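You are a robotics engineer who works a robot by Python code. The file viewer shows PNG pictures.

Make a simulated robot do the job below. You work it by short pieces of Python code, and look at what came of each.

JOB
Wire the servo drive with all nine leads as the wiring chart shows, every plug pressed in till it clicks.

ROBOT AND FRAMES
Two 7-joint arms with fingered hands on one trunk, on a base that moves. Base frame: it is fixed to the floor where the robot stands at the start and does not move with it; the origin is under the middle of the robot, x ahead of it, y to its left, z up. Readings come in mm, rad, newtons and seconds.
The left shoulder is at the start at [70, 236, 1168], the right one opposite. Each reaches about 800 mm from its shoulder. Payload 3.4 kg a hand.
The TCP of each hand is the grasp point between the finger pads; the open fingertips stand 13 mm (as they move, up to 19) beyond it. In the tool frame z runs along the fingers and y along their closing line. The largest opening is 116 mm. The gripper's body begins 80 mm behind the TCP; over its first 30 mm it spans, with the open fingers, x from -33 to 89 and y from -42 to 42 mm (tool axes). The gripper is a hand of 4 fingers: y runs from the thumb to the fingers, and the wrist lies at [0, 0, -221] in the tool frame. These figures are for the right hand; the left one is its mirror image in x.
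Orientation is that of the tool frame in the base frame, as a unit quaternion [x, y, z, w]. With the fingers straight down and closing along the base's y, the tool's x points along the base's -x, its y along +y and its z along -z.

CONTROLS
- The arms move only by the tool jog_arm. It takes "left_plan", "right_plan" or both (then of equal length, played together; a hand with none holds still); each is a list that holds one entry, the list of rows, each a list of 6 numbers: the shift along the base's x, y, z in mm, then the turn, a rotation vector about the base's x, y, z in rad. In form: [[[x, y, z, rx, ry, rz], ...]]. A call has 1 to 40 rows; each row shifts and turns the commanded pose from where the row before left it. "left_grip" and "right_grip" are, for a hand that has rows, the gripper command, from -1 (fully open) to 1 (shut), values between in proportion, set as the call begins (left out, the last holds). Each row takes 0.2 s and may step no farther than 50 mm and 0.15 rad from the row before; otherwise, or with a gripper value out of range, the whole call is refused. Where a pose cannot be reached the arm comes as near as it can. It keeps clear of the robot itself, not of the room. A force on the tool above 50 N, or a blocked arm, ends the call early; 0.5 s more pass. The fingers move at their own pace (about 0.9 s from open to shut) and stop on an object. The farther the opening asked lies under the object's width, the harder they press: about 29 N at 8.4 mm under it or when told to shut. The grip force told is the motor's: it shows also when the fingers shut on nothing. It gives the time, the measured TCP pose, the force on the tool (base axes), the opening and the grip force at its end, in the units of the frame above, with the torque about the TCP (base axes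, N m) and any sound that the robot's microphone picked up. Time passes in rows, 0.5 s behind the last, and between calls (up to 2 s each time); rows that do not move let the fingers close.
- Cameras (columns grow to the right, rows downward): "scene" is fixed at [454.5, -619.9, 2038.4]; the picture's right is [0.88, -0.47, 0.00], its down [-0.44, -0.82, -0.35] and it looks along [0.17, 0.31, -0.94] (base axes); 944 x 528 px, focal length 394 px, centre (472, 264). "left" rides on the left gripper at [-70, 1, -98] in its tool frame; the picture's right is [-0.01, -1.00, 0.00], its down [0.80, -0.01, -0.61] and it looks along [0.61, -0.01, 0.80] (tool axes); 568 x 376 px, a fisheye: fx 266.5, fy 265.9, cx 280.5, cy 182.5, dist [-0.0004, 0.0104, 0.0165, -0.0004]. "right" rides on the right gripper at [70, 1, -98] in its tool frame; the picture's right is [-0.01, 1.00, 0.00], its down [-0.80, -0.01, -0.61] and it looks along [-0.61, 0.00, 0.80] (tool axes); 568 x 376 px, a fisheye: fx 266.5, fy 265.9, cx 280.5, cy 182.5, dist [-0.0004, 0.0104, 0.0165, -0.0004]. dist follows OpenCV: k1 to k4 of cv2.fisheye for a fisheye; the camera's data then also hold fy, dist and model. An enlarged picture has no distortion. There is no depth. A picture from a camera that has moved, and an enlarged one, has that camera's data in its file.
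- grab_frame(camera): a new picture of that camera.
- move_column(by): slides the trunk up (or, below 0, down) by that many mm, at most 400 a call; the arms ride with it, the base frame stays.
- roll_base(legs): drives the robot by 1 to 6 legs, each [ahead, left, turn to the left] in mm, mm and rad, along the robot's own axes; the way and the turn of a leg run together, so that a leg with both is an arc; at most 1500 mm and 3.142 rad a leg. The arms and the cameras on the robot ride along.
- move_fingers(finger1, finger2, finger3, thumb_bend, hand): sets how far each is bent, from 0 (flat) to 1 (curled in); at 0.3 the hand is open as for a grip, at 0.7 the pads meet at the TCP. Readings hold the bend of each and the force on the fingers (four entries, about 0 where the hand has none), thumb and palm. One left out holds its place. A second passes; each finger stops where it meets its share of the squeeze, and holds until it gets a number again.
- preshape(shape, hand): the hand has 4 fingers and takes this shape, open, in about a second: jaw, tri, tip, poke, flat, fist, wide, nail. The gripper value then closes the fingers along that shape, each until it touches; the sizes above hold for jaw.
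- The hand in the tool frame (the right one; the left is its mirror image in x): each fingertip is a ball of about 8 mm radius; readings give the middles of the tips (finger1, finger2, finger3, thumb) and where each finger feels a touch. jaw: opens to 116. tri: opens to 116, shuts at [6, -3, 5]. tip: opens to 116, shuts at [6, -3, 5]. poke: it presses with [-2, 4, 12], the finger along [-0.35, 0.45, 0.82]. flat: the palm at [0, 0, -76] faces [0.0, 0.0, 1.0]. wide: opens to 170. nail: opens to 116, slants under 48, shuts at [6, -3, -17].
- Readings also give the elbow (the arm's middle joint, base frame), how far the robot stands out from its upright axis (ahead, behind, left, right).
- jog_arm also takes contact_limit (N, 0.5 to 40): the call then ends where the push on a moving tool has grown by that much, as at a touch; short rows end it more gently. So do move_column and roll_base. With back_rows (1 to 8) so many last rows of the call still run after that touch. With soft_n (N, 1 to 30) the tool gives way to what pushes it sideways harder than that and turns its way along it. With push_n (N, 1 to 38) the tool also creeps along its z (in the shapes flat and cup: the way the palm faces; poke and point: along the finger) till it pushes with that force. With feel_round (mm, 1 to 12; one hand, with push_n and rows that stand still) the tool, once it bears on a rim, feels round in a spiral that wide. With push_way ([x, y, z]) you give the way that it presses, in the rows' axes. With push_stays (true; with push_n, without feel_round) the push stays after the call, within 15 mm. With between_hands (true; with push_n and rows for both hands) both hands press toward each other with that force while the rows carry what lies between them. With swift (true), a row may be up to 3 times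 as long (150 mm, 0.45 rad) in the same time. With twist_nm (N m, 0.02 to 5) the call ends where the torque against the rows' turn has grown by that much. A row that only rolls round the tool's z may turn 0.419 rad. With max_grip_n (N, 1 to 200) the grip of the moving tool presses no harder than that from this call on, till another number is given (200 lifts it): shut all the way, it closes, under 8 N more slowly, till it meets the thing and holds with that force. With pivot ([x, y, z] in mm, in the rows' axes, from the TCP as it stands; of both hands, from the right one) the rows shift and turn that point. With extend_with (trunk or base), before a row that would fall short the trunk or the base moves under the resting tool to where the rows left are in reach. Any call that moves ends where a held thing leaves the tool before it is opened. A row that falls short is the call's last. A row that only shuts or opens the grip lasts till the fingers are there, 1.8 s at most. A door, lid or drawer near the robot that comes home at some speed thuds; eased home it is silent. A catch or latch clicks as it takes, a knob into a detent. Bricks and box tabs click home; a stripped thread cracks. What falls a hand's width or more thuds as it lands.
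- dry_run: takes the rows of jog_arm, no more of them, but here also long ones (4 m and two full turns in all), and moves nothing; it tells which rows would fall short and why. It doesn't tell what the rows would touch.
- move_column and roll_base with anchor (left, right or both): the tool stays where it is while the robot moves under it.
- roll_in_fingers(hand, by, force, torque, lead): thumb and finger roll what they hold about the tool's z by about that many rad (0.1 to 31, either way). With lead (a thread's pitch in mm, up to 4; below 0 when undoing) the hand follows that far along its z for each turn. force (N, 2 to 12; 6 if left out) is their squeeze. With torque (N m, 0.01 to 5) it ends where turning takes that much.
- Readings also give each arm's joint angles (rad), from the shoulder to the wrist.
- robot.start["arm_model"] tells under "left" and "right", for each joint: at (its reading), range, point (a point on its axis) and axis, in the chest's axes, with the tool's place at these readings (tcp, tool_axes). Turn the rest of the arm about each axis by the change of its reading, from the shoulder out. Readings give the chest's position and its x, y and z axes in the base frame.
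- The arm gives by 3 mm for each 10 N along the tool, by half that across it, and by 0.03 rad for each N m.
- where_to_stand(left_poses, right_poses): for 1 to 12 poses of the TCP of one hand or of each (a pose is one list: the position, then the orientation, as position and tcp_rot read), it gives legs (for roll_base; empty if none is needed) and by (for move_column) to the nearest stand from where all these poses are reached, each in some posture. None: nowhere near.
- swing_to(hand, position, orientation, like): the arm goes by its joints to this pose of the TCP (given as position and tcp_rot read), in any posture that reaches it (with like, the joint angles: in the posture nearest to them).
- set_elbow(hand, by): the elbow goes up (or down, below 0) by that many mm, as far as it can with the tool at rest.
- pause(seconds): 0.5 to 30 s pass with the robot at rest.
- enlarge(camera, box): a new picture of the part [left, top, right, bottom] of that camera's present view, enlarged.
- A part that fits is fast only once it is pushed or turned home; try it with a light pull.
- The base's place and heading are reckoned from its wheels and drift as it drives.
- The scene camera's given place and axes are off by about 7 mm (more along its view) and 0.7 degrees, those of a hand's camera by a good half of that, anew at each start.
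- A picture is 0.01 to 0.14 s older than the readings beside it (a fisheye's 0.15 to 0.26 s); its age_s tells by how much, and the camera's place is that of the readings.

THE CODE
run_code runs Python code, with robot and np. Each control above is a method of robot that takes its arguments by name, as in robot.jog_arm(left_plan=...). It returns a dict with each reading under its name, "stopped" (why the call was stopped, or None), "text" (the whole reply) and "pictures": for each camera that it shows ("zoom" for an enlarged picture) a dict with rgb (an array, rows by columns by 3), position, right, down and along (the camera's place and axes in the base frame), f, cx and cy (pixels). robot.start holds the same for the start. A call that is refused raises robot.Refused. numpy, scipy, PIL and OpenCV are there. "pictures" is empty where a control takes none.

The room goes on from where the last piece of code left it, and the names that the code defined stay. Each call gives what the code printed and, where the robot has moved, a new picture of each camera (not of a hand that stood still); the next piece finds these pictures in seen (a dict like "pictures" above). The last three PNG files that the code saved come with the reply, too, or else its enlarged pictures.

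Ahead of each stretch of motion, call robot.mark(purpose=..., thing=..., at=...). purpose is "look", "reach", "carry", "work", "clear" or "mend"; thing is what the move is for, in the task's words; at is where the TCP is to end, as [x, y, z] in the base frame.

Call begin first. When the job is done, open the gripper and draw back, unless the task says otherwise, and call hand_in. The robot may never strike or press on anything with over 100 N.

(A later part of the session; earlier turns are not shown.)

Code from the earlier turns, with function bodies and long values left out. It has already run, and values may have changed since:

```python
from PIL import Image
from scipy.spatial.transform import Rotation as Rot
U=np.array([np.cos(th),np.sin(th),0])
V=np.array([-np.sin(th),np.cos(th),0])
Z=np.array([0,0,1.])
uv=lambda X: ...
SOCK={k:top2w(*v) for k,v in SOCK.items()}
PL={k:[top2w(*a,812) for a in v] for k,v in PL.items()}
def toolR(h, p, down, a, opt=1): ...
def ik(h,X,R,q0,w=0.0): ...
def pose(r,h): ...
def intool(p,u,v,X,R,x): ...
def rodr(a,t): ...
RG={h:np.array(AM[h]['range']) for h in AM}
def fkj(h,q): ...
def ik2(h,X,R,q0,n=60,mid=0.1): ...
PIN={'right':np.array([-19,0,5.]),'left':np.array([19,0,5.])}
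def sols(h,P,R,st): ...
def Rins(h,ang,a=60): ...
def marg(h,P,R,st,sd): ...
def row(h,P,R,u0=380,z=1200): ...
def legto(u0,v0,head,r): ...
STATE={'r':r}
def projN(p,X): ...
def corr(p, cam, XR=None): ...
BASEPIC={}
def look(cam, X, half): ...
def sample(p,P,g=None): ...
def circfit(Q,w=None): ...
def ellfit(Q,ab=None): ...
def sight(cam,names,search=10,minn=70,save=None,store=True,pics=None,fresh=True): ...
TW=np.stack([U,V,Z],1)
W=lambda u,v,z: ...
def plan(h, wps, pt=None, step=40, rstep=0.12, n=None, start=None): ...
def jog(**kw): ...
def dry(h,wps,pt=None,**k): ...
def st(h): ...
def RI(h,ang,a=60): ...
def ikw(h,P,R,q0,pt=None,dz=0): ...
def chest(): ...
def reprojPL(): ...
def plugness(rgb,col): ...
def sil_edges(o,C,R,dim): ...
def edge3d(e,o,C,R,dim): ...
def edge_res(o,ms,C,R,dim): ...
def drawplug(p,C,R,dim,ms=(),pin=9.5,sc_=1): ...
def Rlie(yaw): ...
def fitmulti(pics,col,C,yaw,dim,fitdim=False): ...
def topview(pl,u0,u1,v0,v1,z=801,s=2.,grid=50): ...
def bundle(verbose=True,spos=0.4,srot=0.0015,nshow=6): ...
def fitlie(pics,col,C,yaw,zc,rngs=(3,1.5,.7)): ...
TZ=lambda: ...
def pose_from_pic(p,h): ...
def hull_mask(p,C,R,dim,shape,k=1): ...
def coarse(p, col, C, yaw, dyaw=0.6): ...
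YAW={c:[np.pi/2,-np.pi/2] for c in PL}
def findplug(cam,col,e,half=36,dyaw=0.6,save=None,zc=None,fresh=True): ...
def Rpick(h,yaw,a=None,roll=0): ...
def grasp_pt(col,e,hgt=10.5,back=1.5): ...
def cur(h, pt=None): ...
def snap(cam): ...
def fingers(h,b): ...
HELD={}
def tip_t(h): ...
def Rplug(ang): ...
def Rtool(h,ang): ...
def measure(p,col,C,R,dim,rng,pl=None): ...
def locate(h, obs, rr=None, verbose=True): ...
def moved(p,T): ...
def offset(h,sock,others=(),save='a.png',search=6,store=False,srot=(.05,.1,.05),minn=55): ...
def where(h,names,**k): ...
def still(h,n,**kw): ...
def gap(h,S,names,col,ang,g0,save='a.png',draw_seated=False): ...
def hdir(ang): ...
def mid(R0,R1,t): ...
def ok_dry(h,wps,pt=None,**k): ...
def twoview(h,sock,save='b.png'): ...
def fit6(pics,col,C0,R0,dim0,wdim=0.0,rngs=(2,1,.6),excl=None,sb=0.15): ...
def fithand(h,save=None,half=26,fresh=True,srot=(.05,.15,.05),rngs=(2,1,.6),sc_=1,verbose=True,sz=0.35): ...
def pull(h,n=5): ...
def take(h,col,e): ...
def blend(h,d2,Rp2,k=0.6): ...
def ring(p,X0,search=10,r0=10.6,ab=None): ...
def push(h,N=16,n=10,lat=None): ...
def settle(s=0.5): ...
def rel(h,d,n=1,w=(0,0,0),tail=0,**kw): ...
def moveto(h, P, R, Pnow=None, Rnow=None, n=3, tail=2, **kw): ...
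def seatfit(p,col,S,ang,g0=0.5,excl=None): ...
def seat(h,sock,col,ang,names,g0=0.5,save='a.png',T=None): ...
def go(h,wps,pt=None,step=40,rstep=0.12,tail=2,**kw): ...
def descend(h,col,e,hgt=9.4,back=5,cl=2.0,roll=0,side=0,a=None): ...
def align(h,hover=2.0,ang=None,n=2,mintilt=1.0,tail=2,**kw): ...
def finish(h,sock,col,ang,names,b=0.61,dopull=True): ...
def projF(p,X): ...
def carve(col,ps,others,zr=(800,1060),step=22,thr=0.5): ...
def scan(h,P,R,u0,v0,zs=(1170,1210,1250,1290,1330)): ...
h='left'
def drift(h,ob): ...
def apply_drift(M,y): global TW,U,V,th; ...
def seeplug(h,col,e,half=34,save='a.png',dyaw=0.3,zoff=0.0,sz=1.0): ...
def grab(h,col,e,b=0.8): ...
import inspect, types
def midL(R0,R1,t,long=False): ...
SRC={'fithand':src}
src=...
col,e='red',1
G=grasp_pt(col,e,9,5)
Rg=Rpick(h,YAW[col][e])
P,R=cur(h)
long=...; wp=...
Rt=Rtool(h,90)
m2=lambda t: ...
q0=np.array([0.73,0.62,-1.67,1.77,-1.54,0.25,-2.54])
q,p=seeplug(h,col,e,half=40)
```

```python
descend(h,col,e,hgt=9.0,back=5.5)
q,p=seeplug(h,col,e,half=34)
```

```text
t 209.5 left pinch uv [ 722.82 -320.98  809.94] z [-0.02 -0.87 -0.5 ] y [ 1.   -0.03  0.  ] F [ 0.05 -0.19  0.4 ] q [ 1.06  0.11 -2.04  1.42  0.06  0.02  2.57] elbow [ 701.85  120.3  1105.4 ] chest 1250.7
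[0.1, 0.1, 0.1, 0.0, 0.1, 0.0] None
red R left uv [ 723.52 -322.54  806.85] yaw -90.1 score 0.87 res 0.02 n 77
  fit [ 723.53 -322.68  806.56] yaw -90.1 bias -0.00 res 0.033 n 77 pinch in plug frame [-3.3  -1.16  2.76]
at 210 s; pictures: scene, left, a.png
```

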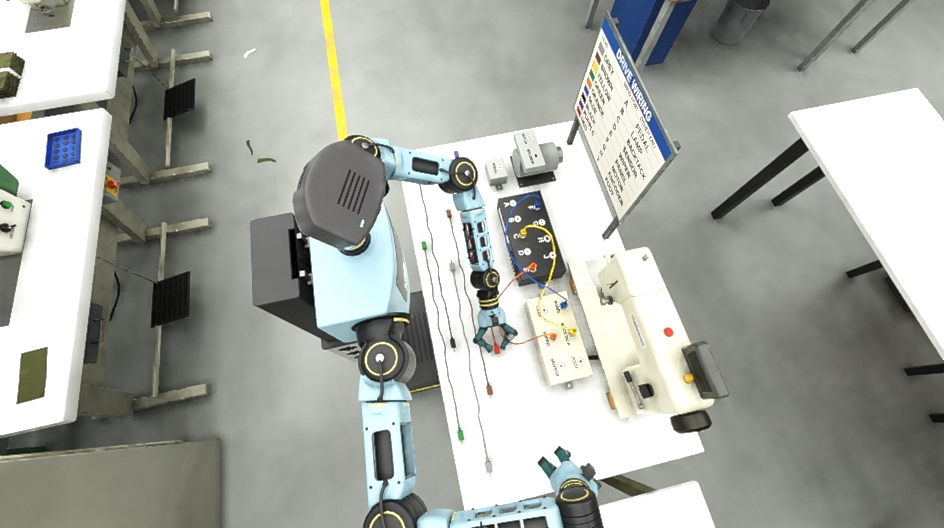

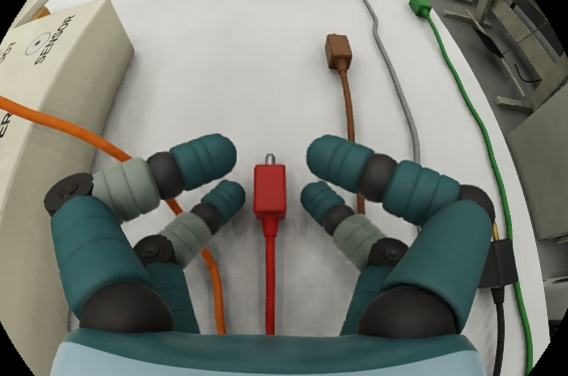

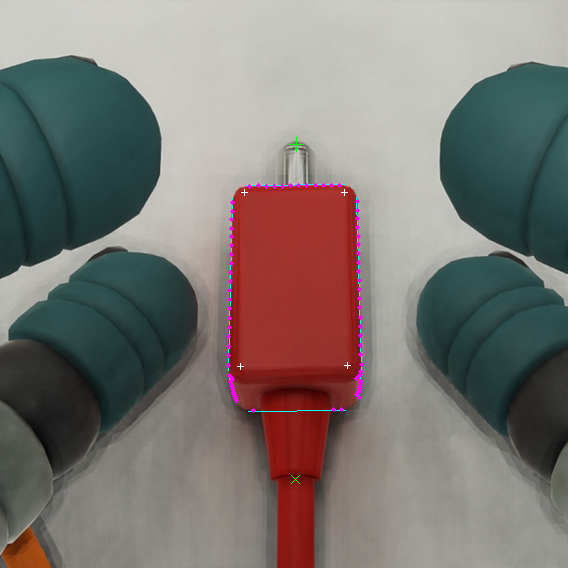

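```python
Rl=Rlie(YAW[col][e]);rel(h,Rl@np.array([-2.3,1.0,-1.2]),1)
grab(h,col,e)
S=SOCK['J'];ANG=90;Rt=Rtool(h,ANG);tp=tip_t(h);P,R=cur(h,tp);print(uv(P),uv(S))
for long in (False,True):
    m=lambda t:midL(R,Rt,t,long)
    wp=[(P+14*Z-6*U,R),(W(660,-325,832),R),(W(632,-270,850),R),(W(640,-190,900),R),(W(690,-140,990),m(0.15)),(W(800,-50,1015),m(0.5)),(W(920,20,990),m(0.88)),(W(970,25,930),Rt)]
    if ok_dry(h,wp,tp,step=40,rstep=0.14):break
print(long)
```

```text
t 211.3 None ff [0.1, 7.8, 10.5, 0.1, 0.1, 0.0] tips [[18.8, 7.4, 0.3], [19.9, -19.0, 6.4]] touch [None, [18.8, 1.6, 1.3], [20.4, -15.4, 6.8], None] grip 8.7 F [0.29 0.28 1.77]
red R left uv [ 718.03 -323.1   806.85] yaw -80.8 score 0.86 res 0.15 n 77
  fit [ 718.05 -322.77  807.89] yaw -80.3 bias -0.19 res 0.114 n 76 pinch in plug frame [-4.85  6.72  0.65]
in hand red shift [-0.18  0.16  0.11] turn deg [-2.24  0.66 -0.7 ] bias -0.03 res 0.050 n 47 | pinch in plug [-7.38  1.18  1.04] a 58.9
[ 721.51 -344.63  807.71] [965.91 -83.52 868.85]
29 rows: every row is in reach
False
at 211 s; pictures: scene, b.png
```

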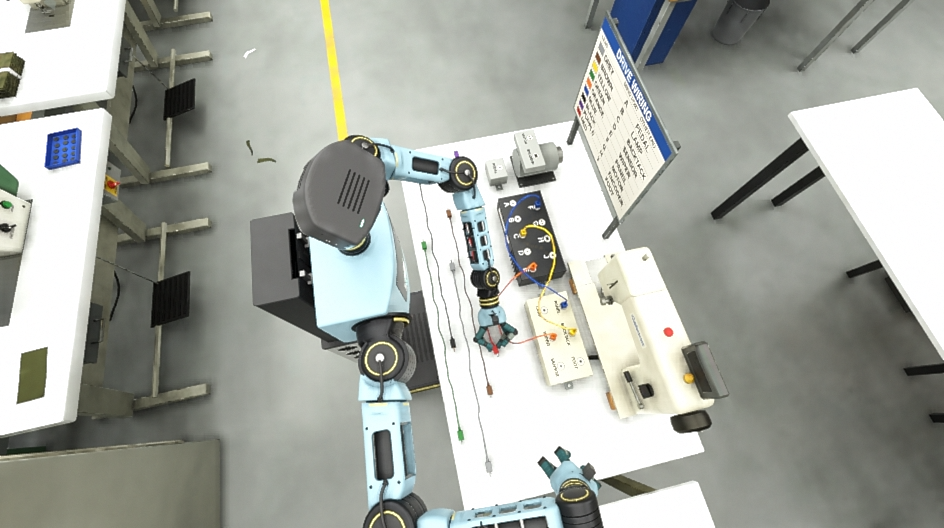

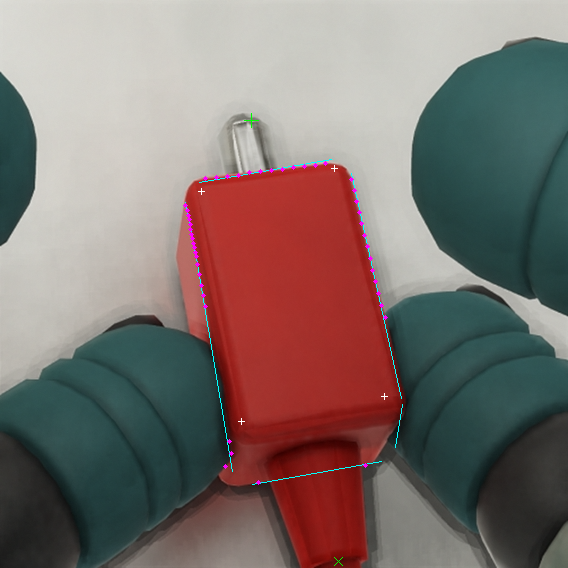

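```python
robot.mark(purpose='mend',thing='grip the red plug squarely',at=list(cur(h)[0]))
fingers(h,0.60)
q,p=seeplug(h,col,e,half=34)
```

```text
t 212.7 None ff [0.0, 0.0, 3.9, 0.0, 0.1, 0.1] tips [[19.3, 22.7, 0.6], [18.9, -21.0, 7.2]] touch [None, None, [23.6, -22.5, 16.1], None] grip 2.5 F [0.57 0.43 3.09]
red R left uv [ 720.61 -323.43  806.85] yaw -82.6 score 0.88 res 0.09 n 77
  fit [ 720.61 -323.25  807.13] yaw -83.1 bias 0.09 res 0.048 n 77 pinch in plug frame [-6.24  2.88  2.18]
at 213 s; pictures: scene, a.png
```

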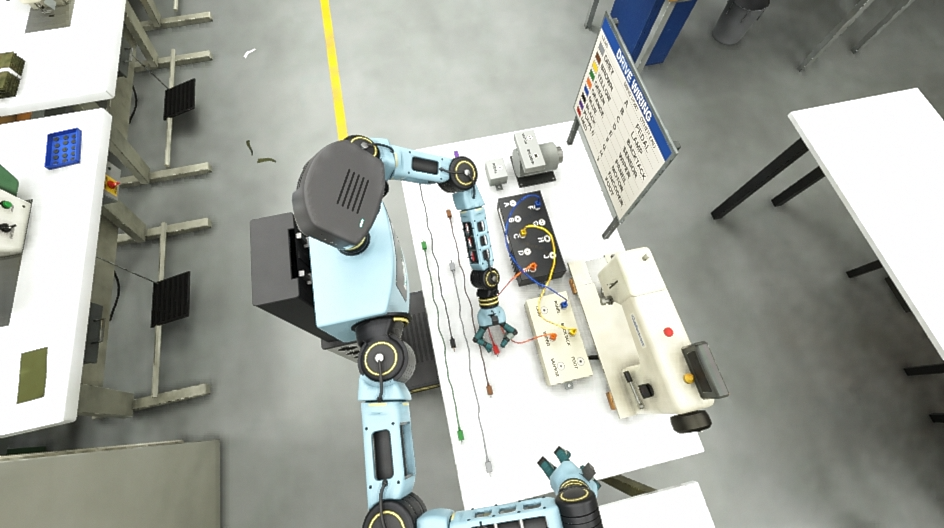

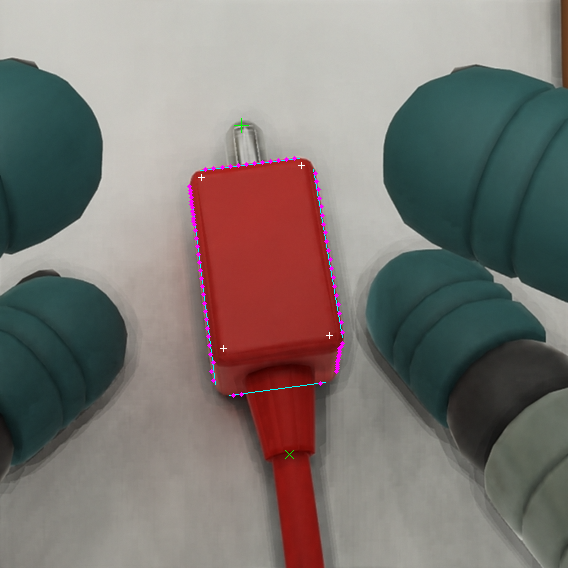

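```python
Rl=Rlie(YAW[col][e]);P,R=cur(h);w=np.radians(5)*Z
dx=Rl@np.array([0.3,-2.9,1.0])+(R-Rot.from_rotvec(w).as_matrix()@R)@PIN[h]
r=rel(h,dx,2,w,1);print(r['left_finger forces'],r['left_fingertips'],r.get('left_touch'))
q,p=seeplug(h,col,e,half=34)
```

```text
[0.1, 0.1, 0.0, 0.0, 0.0, 0.1] [[-19.1, 20.4, -17.0], [18.9, 22.3, 2.9], [18.7, -22.1, 4.7], [-19.1, -20.1, -17.1]] None
red R left uv [ 721.8  -323.11  806.85] yaw -83.6 score 0.87 res 0.05 n 78
  fit [ 721.82 -323.22  806.62] yaw -83.7 bias -0.00 res 0.060 n 78 pinch in plug frame [-5.59  0.42  1.54]
at 214 s; pictures: scene, left, a.png
```

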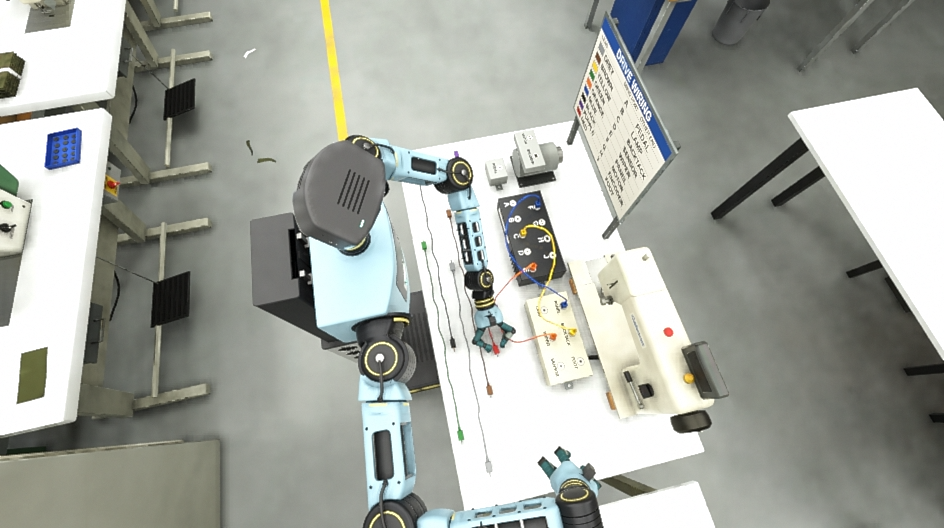

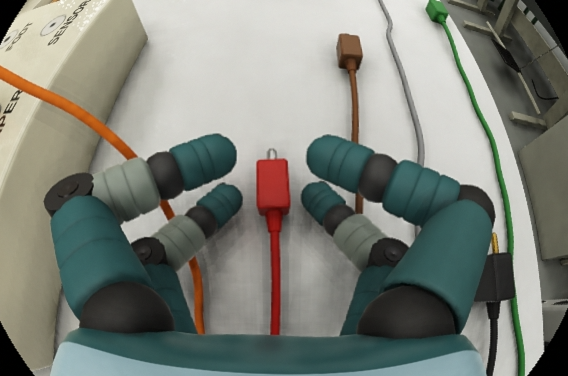

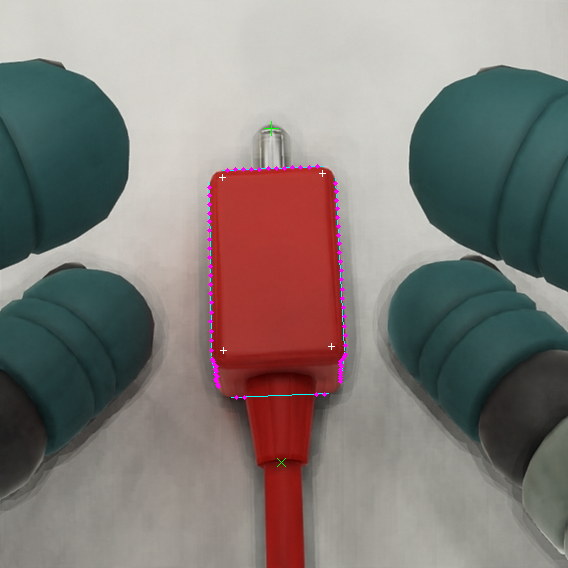

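```python
rel(h,0.7*Z,1)
grab(h,col,e)
S=SOCK['J'];ANG=90;Rt=Rtool(h,ANG);tp=tip_t(h);P,R=cur(h,tp);print(uv(P),uv(S))
for long in (False,True):
    m=lambda t:midL(R,Rt,t,long)
    wp=[(P+14*Z-6*U,R),(W(660,-325,832),R),(W(632,-270,850),R),(W(640,-190,900),R),(W(690,-140,990),m(0.15)),(W(800,-50,1015),m(0.5)),(W(920,20,990),m(0.88)),(W(970,25,930),Rt)]
    if ok_dry(h,wp,tp,step=40,rstep=0.14):break
print(long)
```

```text
t 215.2 None ff [0.0, 8.9, 8.8, 0.1, 0.0, 0.1] tips [[19.1, 14.4, 2.6], [19.2, -12.7, 2.6]] touch [None, [17.8, 7.7, 2.7], [18.2, -8.2, 3.0], None] grip 9.0 F [0.17 0.1  0.39]
red R left uv [ 720.47 -322.84  806.85] yaw -84.5 score 0.87 res 0.13 n 66
  fit [ 720.4  -322.25  808.16] yaw -84.5 bias -0.00 res 0.049 n 67 pinch in plug frame [-3.82  0.05  1.31]
in hand red shift [ 0.01 -0.01 -0.18] turn deg [-0.68 -0.69 -0.1 ] bias 0.04 res 0.015 n 37 | pinch in plug [-6.06  0.98  2.36] a 59.2
[ 722.44 -344.53  808.34] [965.91 -83.52 868.85]
30 rows: left hand would fall short: row 10 (row 10: joint 4 at its end (1 is at the shoulder); short by 20.0 mm and 0.087 rad; another posture of the arm reaches the last pose; with extend_with the robot looks for a place from which the rows are in reach)
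31 rows: every row is in reach
True
at 215 s; pictures: scene, b.png
```

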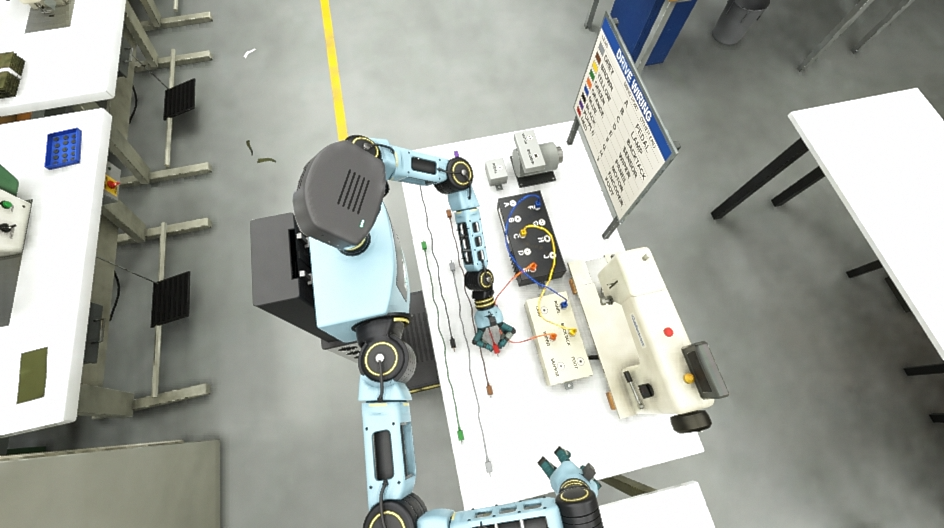

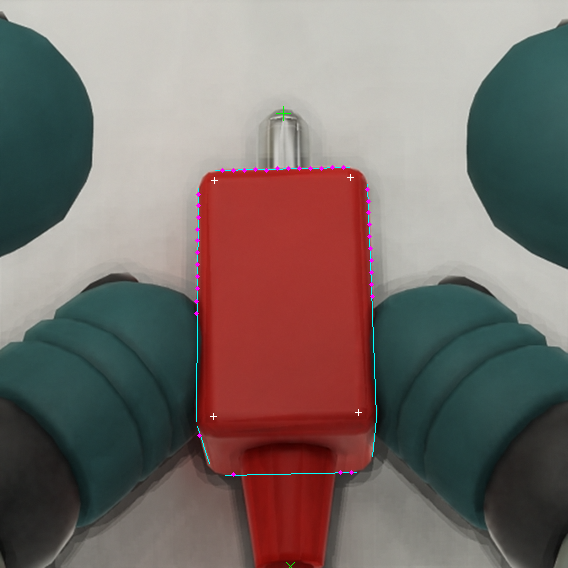

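```python
def follow(h,wp,pt,every=4,**k):
    rows=np.array(plan(h,wp,pt,**k));X,R_=pose(STATE['r'],h);q=np.array(STATE['r'][h+'_joint angles'])
    for i,rw in enumerate(rows):
        X=X+rw[:3];R_=Rot.from_rotvec(rw[3:]).as_matrix()@R_
        q,ok,el=ikw(h,X,R_,q,pt=np.zeros(3))
        if i%every==0 or i==len(rows)-1 or not ok:print(i,uv(X).round(0),q.round(2),ok,el.round(0))
for long in (False,True):
    m=lambda t:midL(R,Rt,t,long)
    wp=[(P+14*Z-6*U,R),(W(660,-325,832),R),(W(635,-275,850),R),(W(645,-205,900),R),(W(705,-165,985),m(0.15)),(W(810,-60,1015),m(0.5)),(W(920,20,990),m(0.88)),(W(970,25,930),Rt)]
    print(long,'camera side at half:',TW.T@(m(0.5)@[-1,0,0]));ok_dry(h,wp,tp,step=40,rstep=0.14);follow(h,wp,tp,step=40,rstep=0.14)
```

```text
False camera side at half: [0.96 0.2  0.2 ]
29 rows: left hand would fall short: row 28, 29 (row 28: joint 3, 5, 7 at its end (1 is at the shoulder); short by 9.0 mm and 0.052 rad; another posture of the arm reaches the last pose; with extend_with the robot looks for a place from which the rows are in reach)
0 [ 716. -324.  843.] [ 0.66  0.23 -1.56  1.54  0.98 -0.34  1.23] True [ 635.  153. 1036.]
4 [ 637. -224.  887.] [ 0.08  0.57 -1.1   2.12  0.8  -0.66  1.01] True [ 499.  245. 1009.]
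8 [ 694. -152.  997.] [ 0.12  0.76 -0.76  2.44  0.98 -0.9   1.51] True [ 512.  291. 1042.]
12 [ 754.  -98. 1026.] [ 0.08  0.66 -0.43  2.43  1.07 -1.17  1.99] True [ 510.  276. 1031.]
16 [ 807.  -44. 1036.] [ 0.19  0.59 -0.27  2.31  1.12 -1.43  2.46] True [ 537.  263. 1028.]
20 [ 858.    4. 1031.] [ 0.36  0.48 -0.2   2.08  1.1  -1.67  2.87] True [ 578.  239. 1030.]
23 [ 898.   32. 1020.] [ 0.48  0.16 -0.01  1.82  0.8  -1.98  2.97] False [ 616.  159. 1024.]
24 [ 913.   38. 1015.] [ 0.54  0.07  0.06  1.71  0.68 -1.98  2.97] False [ 631.  138. 1032.]
25 [ 929.   41. 1007.] [ 0.62 -0.06  0.17  1.59  0.47 -1.98  2.97] False [ 648.  106. 1044.]
26 [948.  43. 985.] [ 0.79 -0.34  0.54  1.42 -0.08 -1.98  2.75] False [ 669.   39. 1083.]
27 [964.  45. 962.] [ 0.95 -0.37  0.84  1.26 -0.38 -1.97  2.68] False [ 690.   38. 1112.]
28 [972.  45. 951.] [ 1.38 -0.37  1.62  1.23 -1.04 -1.71  2.43] False [ 726.   44. 1199.]
True camera side at half: [-0.97  0.16  0.16]
30 rows: every row is in reach
0 [ 716. -324.  843.] [ 0.66  0.23 -1.56  1.54  0.98 -0.34  1.23] True [ 635.  153. 1036.]
4 [ 637. -224.  887.] [ 0.08  0.58 -1.1   2.12  0.81 -0.66  1.01] True [ 499.  245. 1009.]
8 [ 692. -152.  994.] [ 0.38  0.84 -0.92  2.31  1.36 -0.85  0.62] True [ 557.  305. 1071.]
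12 [ 751. -100. 1024.] [ 0.55  0.82 -0.77  2.1   1.72 -1.16 -0.11] True [ 589.  304. 1090.]
16 [ 802.  -47. 1034.] [ 0.82  0.85 -0.87  1.86  1.89 -1.34 -0.77] True [ 622.  309. 1130.]
20 [ 851.   -2. 1031.] [ 1.06  0.85 -1.05  1.65  1.92 -1.44 -1.42] True [ 646.  307. 1165.]
24 [ 901.   34. 1018.] [ 1.14  0.81 -1.11  1.48  1.82 -1.46 -2.05] True [ 660.  298. 1177.]
28 [964.  45. 962.] [ 1.07  0.65 -1.05  1.2   1.63 -1.38 -2.71] True [ 677.  264. 1153.]
29 [972.  45. 951.] [ 1.06  0.63 -1.04  1.15  1.61 -1.36 -2.8 ] True [ 680.  257. 1148.]
at 215 s; pictures: scene
```

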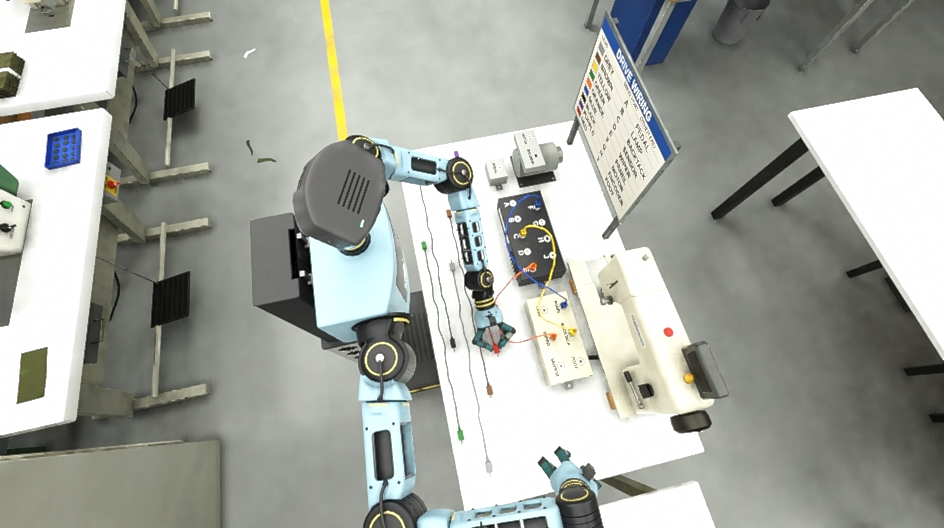

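```python
robot.mark(purpose='carry',thing='red plug to port J',at=list(S+35*Z))
wp1=[(P+14*Z-6*U,R),(W(660,-325,832),R),(W(635,-275,850),R),(W(645,-205,900),R)]
r=go(h,wp1,tp,step=32,tail=0);st(h)
snap('scene');z,p=look('scene',W(760,-150,860),260);Image.fromarray(p['rgb']).save('c.png')
```

```text
t 217.6 left pinch uv [ 642.74 -178.99  902.35] z [ 0.05 -0.86 -0.5 ] y [1.   0.06 0.  ] F [ 0.32 -0.02 -0.5 ] q [ 1.1   0.78 -2.02  2.28  0.09 -0.29  2.33] elbow [ 653.23  292.68 1143.  ] chest 1250.9
at 218 s; pictures: scene, left, c.png
```

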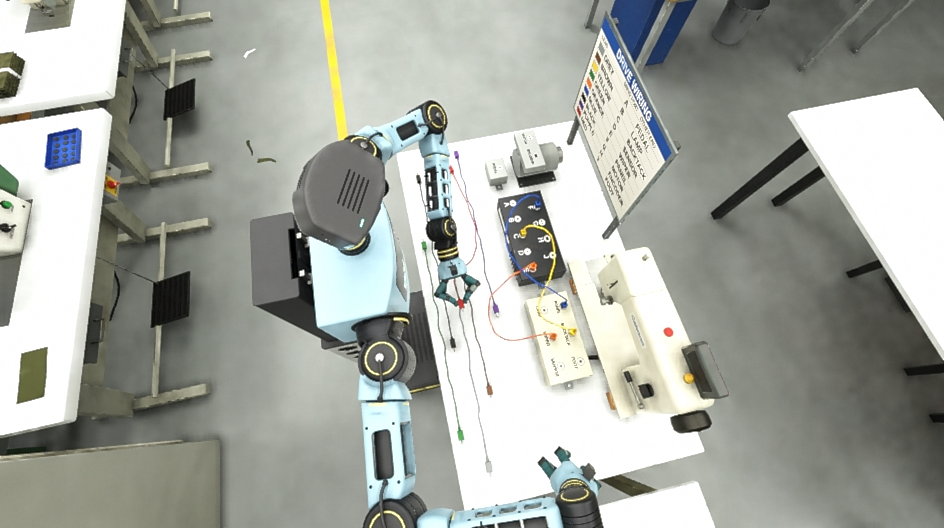

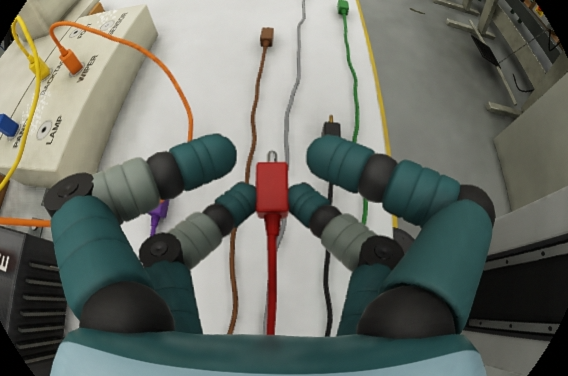

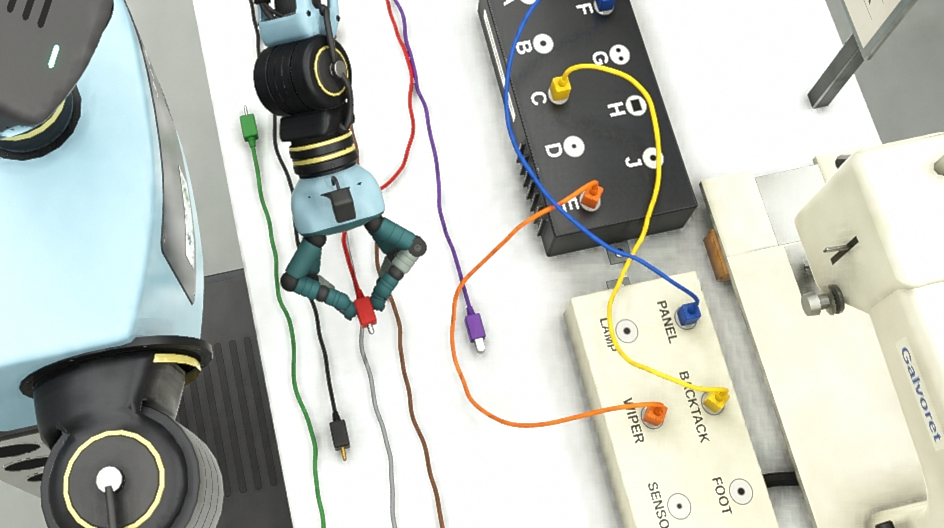

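```python
ANG=100;Rt=Rtool(h,ANG);P,R=cur(h,tp)
def midS(R0,R1,t,side):
    # the turn whose camera side at half way points along side
    c=[midL(R0,R1,.5,l)@[-1 if h=='left' else 1,0,0]@side for l in(False,True)]
    return midL(R0,R1,t,c[1]>c[0])
m=lambda t:midS(R,Rt,t,-U)
wp=[(W(700,-180,985),m(0.15)),(W(810,-110,1015),m(0.5)),(W(920,-10,1000),m(0.85)),(W(966,30,950),Rt),(W(968,28,900),Rt)]
if ok_dry(h,wp+[(S+12*Z+60*V,Rt),(S+10*Z,Rt),(S-8*Z,Rt)],tp,step=40,rstep=0.135):
    r=go(h,wp[:4],tp,step=40,rstep=0.135);st(h)
    snap('scene');z,ps=look('scene',W(930,-70,880),170);Image.fromarray(ps['rgb']).save('c.png')
    pl_=snap(h)
```

```text
29 rows: every row is in reach
t 223.2 left pinch uv [965.73  32.31 976.47] z [ 0.11 -0.49 -0.86] y [-0.99 -0.16 -0.03] F [ 0.41  0.18 -0.35] q [ 1.72  0.77 -2.07  1.39 -0.9   0.87  0.47] elbow [ 680.5   289.71 1267.8 ] chest 1250.6
at 223 s; pictures: scene, left, c.png
```

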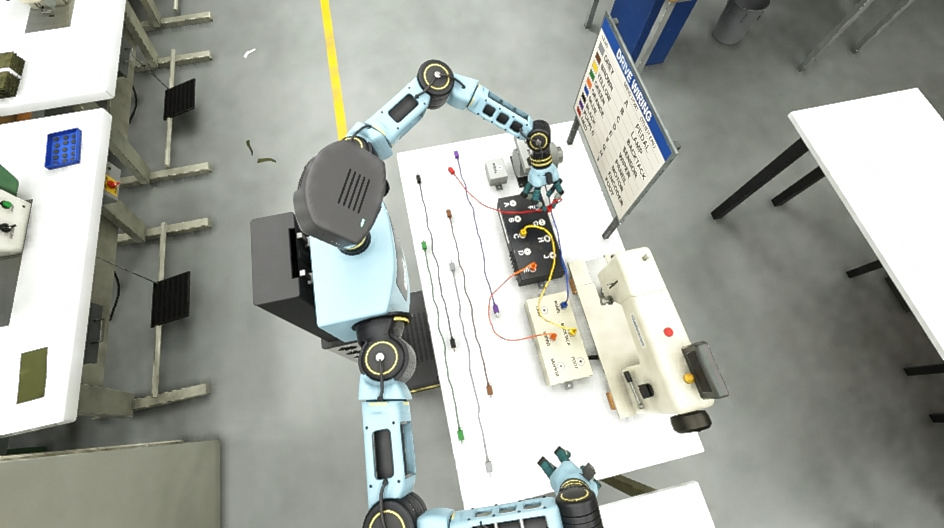

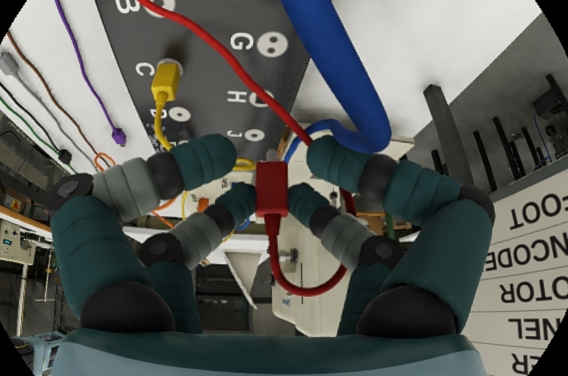

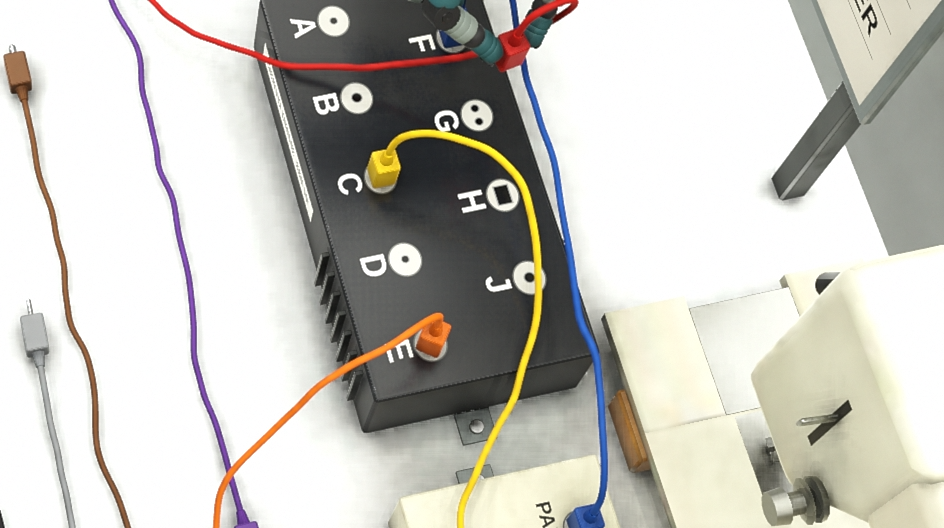

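```python
z,p1=look('scene',W(960,90,990),110);Image.fromarray(p1['rgb']).save('a.png')
z,p2=look('scene',W(930,-40,930),280);Image.fromarray(p2['rgb']).save('b.png')
pr=snap('right');Image.fromarray(BASEPIC['right']['rgb']).resize((1136,752),Image.LANCZOS).save('c.png')
print(uv(BASEPIC['left']['position']),uv(BASEPIC['right']['position']))
o=carve('blue',p2,[BASEPIC['left'],BASEPIC['right']],zr=(850,1100),step=16)
```

```text
[ 943.21  158.36 1019.7 ] [ 710.28 -692.44 1170.7 ]
(503, 194)  [1001   54  886] [985  32 932] | |
(509, 214)  [1007   37  867] [989  13 920] | |
(516, 235)  [1010   14  856] | |
(522, 258)  [992 -34 904] | |
(526, 282)  [989 -60 901] | |
(550, 419)  [ 960 -217  922] [ 957 -220  931] | |
(549, 445)  [ 948 -245  930] | |
at 223 s; pictures: a.png, b.png, c.png
```

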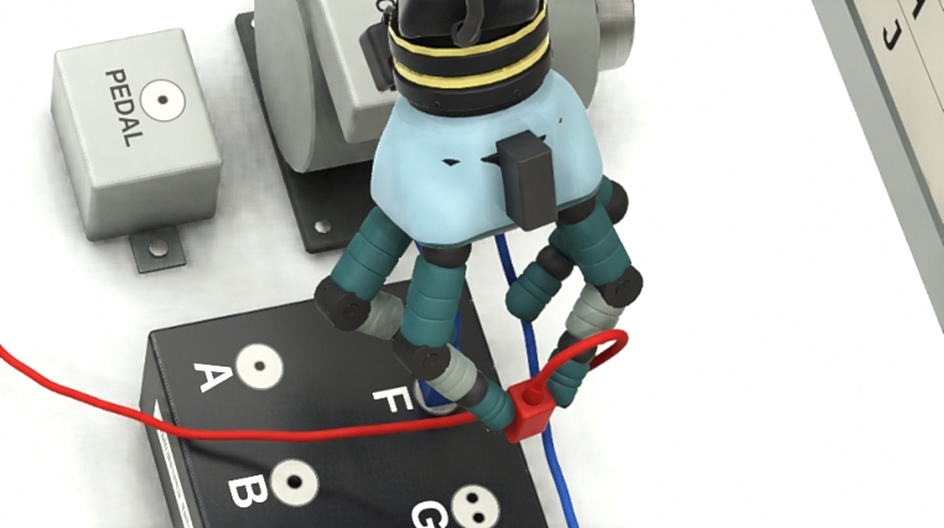

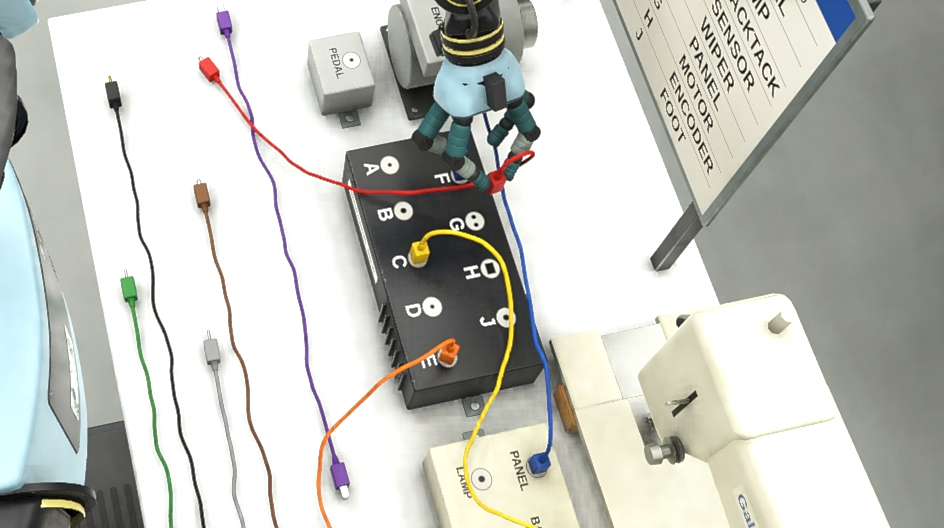

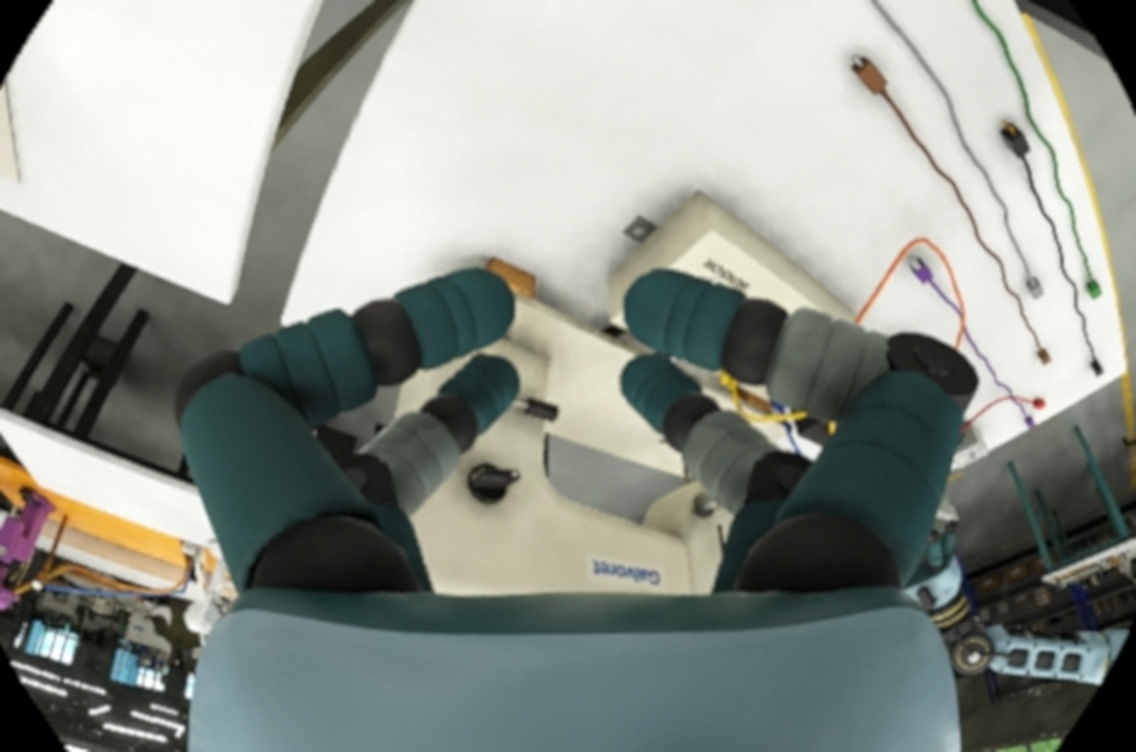

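```python
wp=[(W(966,12,902),Rt),(W(966,-30,884),Rt),(S+11*Z+6*V,Rt),(S+7*Z,Rt)]
r=go(h,wp,tp,step=22);st(h)
d=offset(h,'J',['H','D','G'],minn=45)
snap('scene');z,p2=look('scene',W(930,-40,930),200);Image.fromarray(p2['rgb']).save('b.png')
```

```text
t 225.4 left pinch uv [965.54 -82.45 902.19] z [ 0.11 -0.49 -0.86] y [-0.99 -0.16 -0.03] F [0.77 0.69 0.25] q [ 1.56  0.44 -2.1   1.25 -0.92  0.66  0.6 ] elbow [ 722.28  212.95 1231.  ] chest 1248.9
left J d(uv) [-0.62 -1.67] r 10.19 11.21 n 83 sd 0.03
left H d(uv) [-0.81 -0.77] r 10.19 11.21 n 88 sd 0.02
left D d(uv) [-1.75 -1.35] r 10.26 11.28 n 90 sd 0.02
locate: pose off by [ 0.89 -0.04 -0.95] [ 1.02 -0.92 -1.01] sd [0.06 0.11 0.1 ] ring r [np.float64(10.549), np.float64(10.557), np.float64(10.613)] res [0.07, 0.04, 0.04]
in hand red shift [0.02 0.14 0.04] turn deg [ 0.88 -5.8  -0.31] bias 0.03 res 0.043 n 48 | pinch in plug [-6.08  0.84  2.32] a 53.4
OFFSET tip-J uv [1.27 2.97 5.98] tilt deg [-0.67  6.04] plug z dir 99.2
at 225 s; pictures: scene, left, a.png, b.png
```

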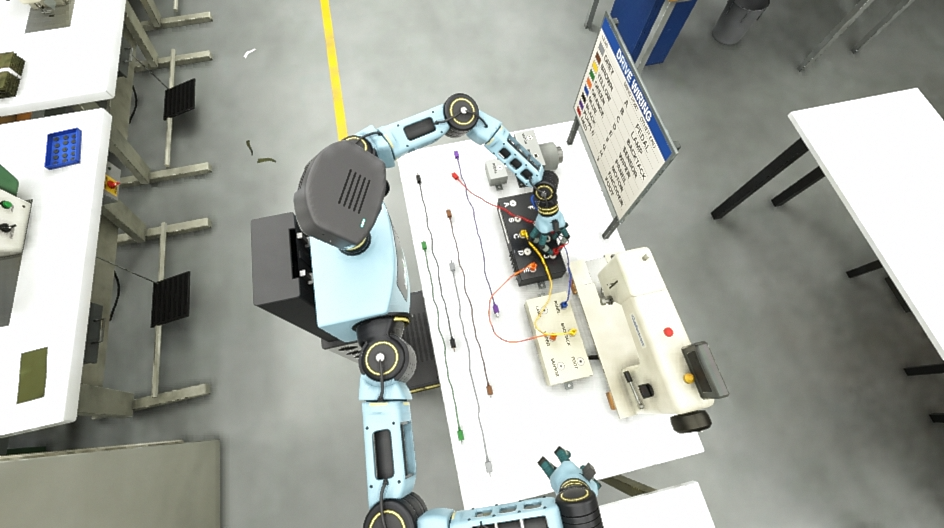

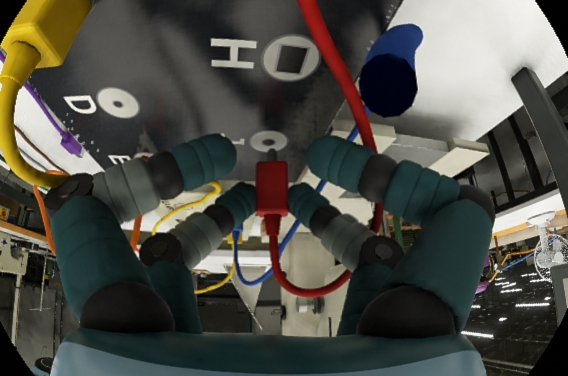

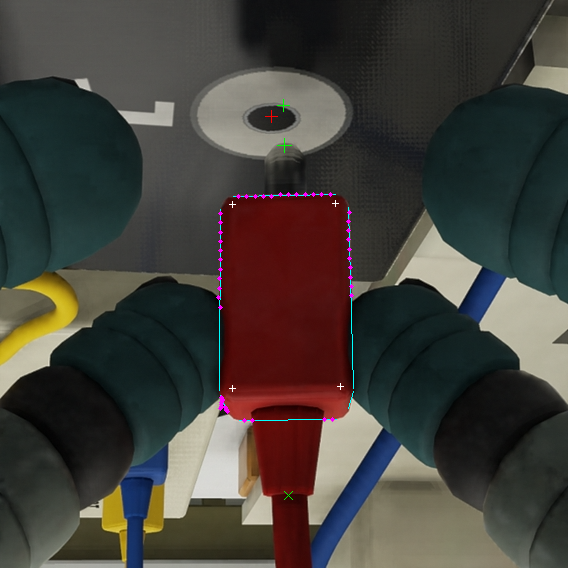

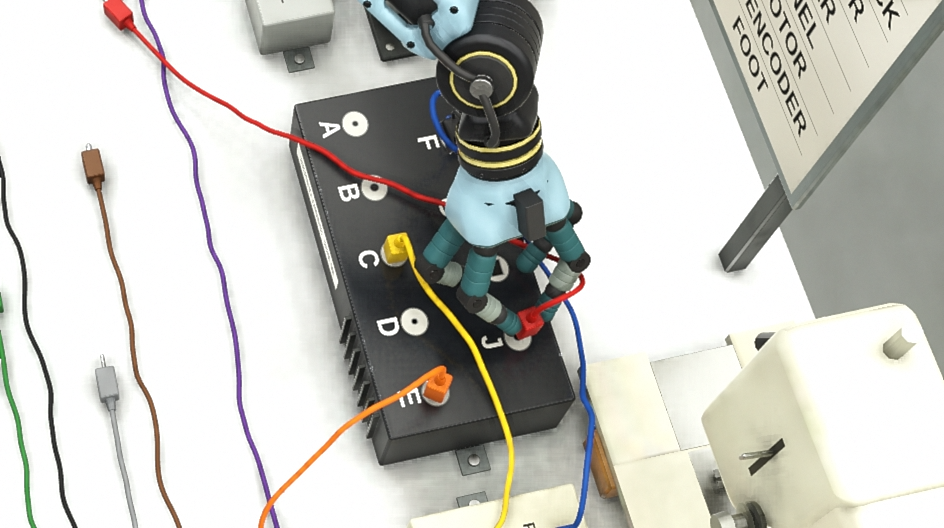

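```python
r=align(h,2.5)
d=offset(h,'J',['H','D'],minn=45)
d2,Rp2=twoview(h,'J')
```

```text
left J d(uv) [ 0.13 -3.11] r 10.32 11.35 n 59 sd 0.03
left H d(uv) [-0.14 -1.45] r 10.21 11.24 n 82 sd 0.03
left D d(uv) [-0.75 -1.84] r 10.25 11.27 n 73 sd 0.03
locate: pose off by [ 0.24  0.7  -0.74] [ 2.01  1.15 -1.29] sd [0.07 0.12 0.12] ring r [np.float64(10.633), np.float64(10.601), np.float64(10.639)] res [0.28, 0.07, 0.06]
in hand red shift [0.08 0.12 0.01] turn deg [0.04 0.2  0.32] bias 0.03 res 0.024 n 48 | pinch in plug [-6.15  0.86  2.35] a 53.6
OFFSET tip-J uv [ 0.33 -1.01  2.48] tilt deg [-0.33 -0.23] plug z dir 99.0
  bias [ 0.05 -0.08]
two views: tip-sock [ 0.35 -2.19  2.25] tilt [-0.36 -1.54] res 0.040 [40, 48]
at 226 s; pictures: scene, left, a.png, b.png
```

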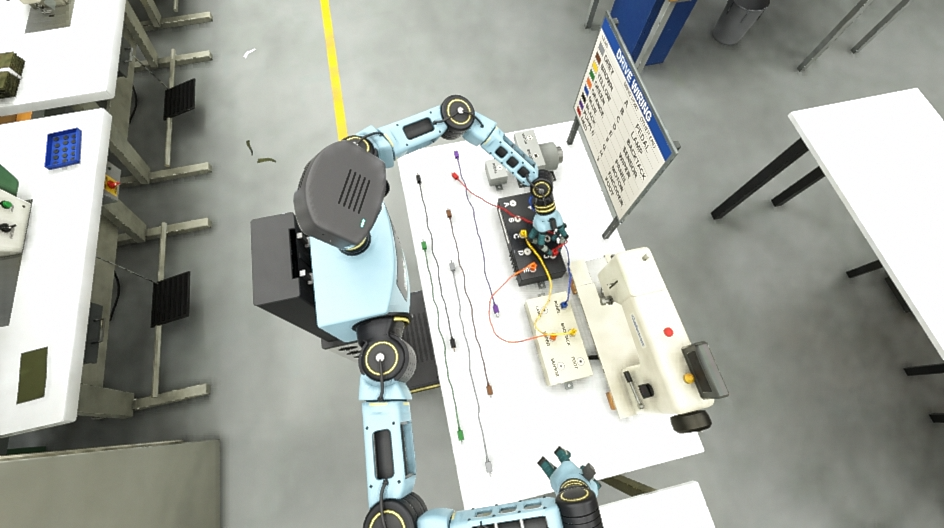

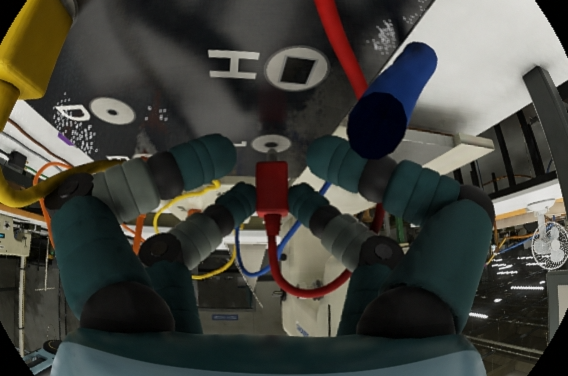

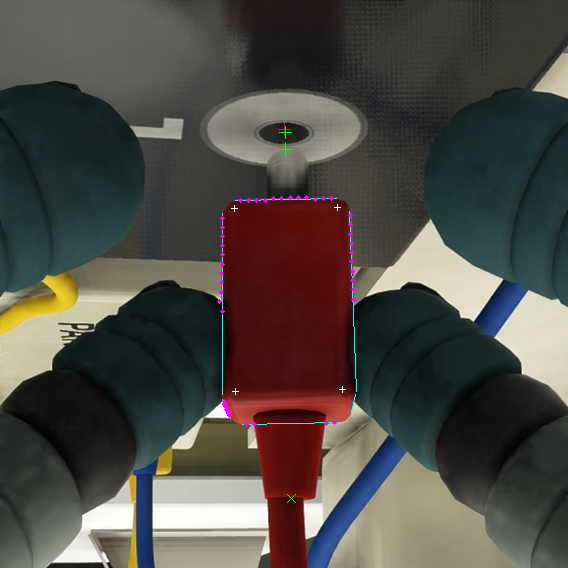

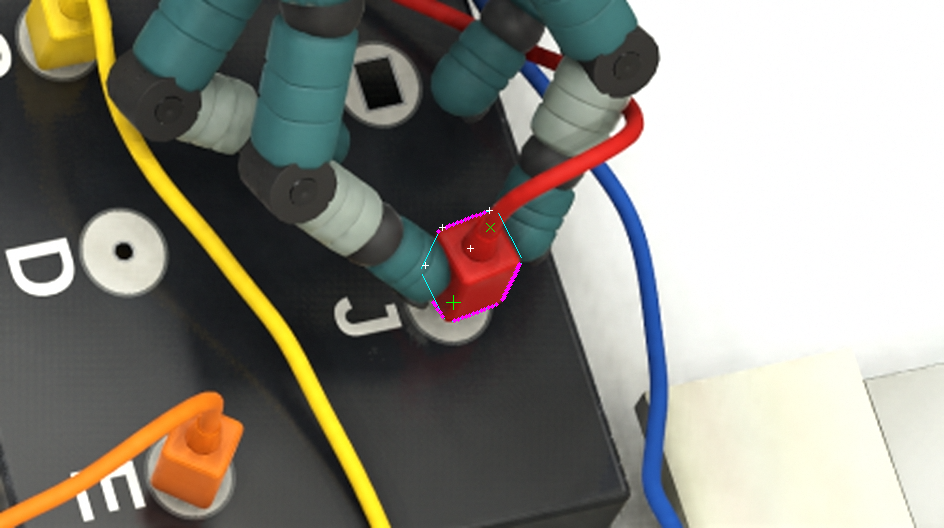

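```python
blend(h,d2,Rp2,0.5)
robot.mark(purpose='work',thing='press the red plug into port J',at=list(S+19*Z))
ok=push(h,18,10,-HELD[h]['d']);print(ok)
r=STATE['r'];print(r['left_fingertips'],r.get('left_touch'))
if ok: Pt,T,g=finish(h,'J','red',99,['H','D'])
else: Pt,T,g=seat(h,'J','red',99,['H','D'],g0=3.0)
```

```text
!! None ['heard: snap']
t 228.6 left pinch uv [964.82 -81.36 885.36] z [ 0.12 -0.59 -0.8 ] y [-0.99 -0.16 -0.03] F [-0.38  1.25 10.92] q [ 1.42  0.49 -1.99  1.2  -0.85  0.64  0.42] elbow [ 720.14  222.63 1201.9 ] chest 1248.4
[2.1, 12.2, 10.9, 0.0, 0.1, 0.0] [[18.7, 12.7, 1.9], [19.2, -12.7, 2.6]] F end [-1.78  1.58 12.7 ]
True
[[-19.1, 20.4, -17.0], [18.7, 12.7, 1.9], [19.2, -12.7, 2.6], [-19.1, -20.1, -17.1]] [[-23.3, 17.8, -8.4], [18.2, 8.5, 2.9], [19.5, -7.5, 2.9], None]
pull: rose 6.3 F [-0.25 -0.59 -0.5 ] mean [-0.15, -0.08, 1.0] [0.0, 7.2, 6.9, 0.0, 0.0, 0.0]
t 230.9 None ff [0.0, 0.0, 0.1, 0.0, 0.0, 0.0] tips [[18.1, 22.0, 3.9], [19.4, -21.3, 4.0]] touch None grip 0.0 F [-0.02 -0.62  0.67]
left H d(uv) [ 0.98 -1.1 ] r 10.25 11.28 n 89 sd 0.03
left D d(uv) [-0.61 -1.92] r 10.33 11.36 n 80 sd 0.03
locate: pose off by [-0.62 -0.16 -0.96] [ 0.53 -1.41  0.69] sd [0.08 0.14 0.12] ring r [np.float64(10.56), np.float64(10.604)] res [0.02, 0.03]
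pinch rel socket [-0.12  2.41 21.39]
red seat gap 1.96 lateral [0.23 0.01] tilt [-2.34 -1.38] dir 100 bias 0.07 res 0.037 n 78
at 231 s; pictures: scene, left, a.png
```

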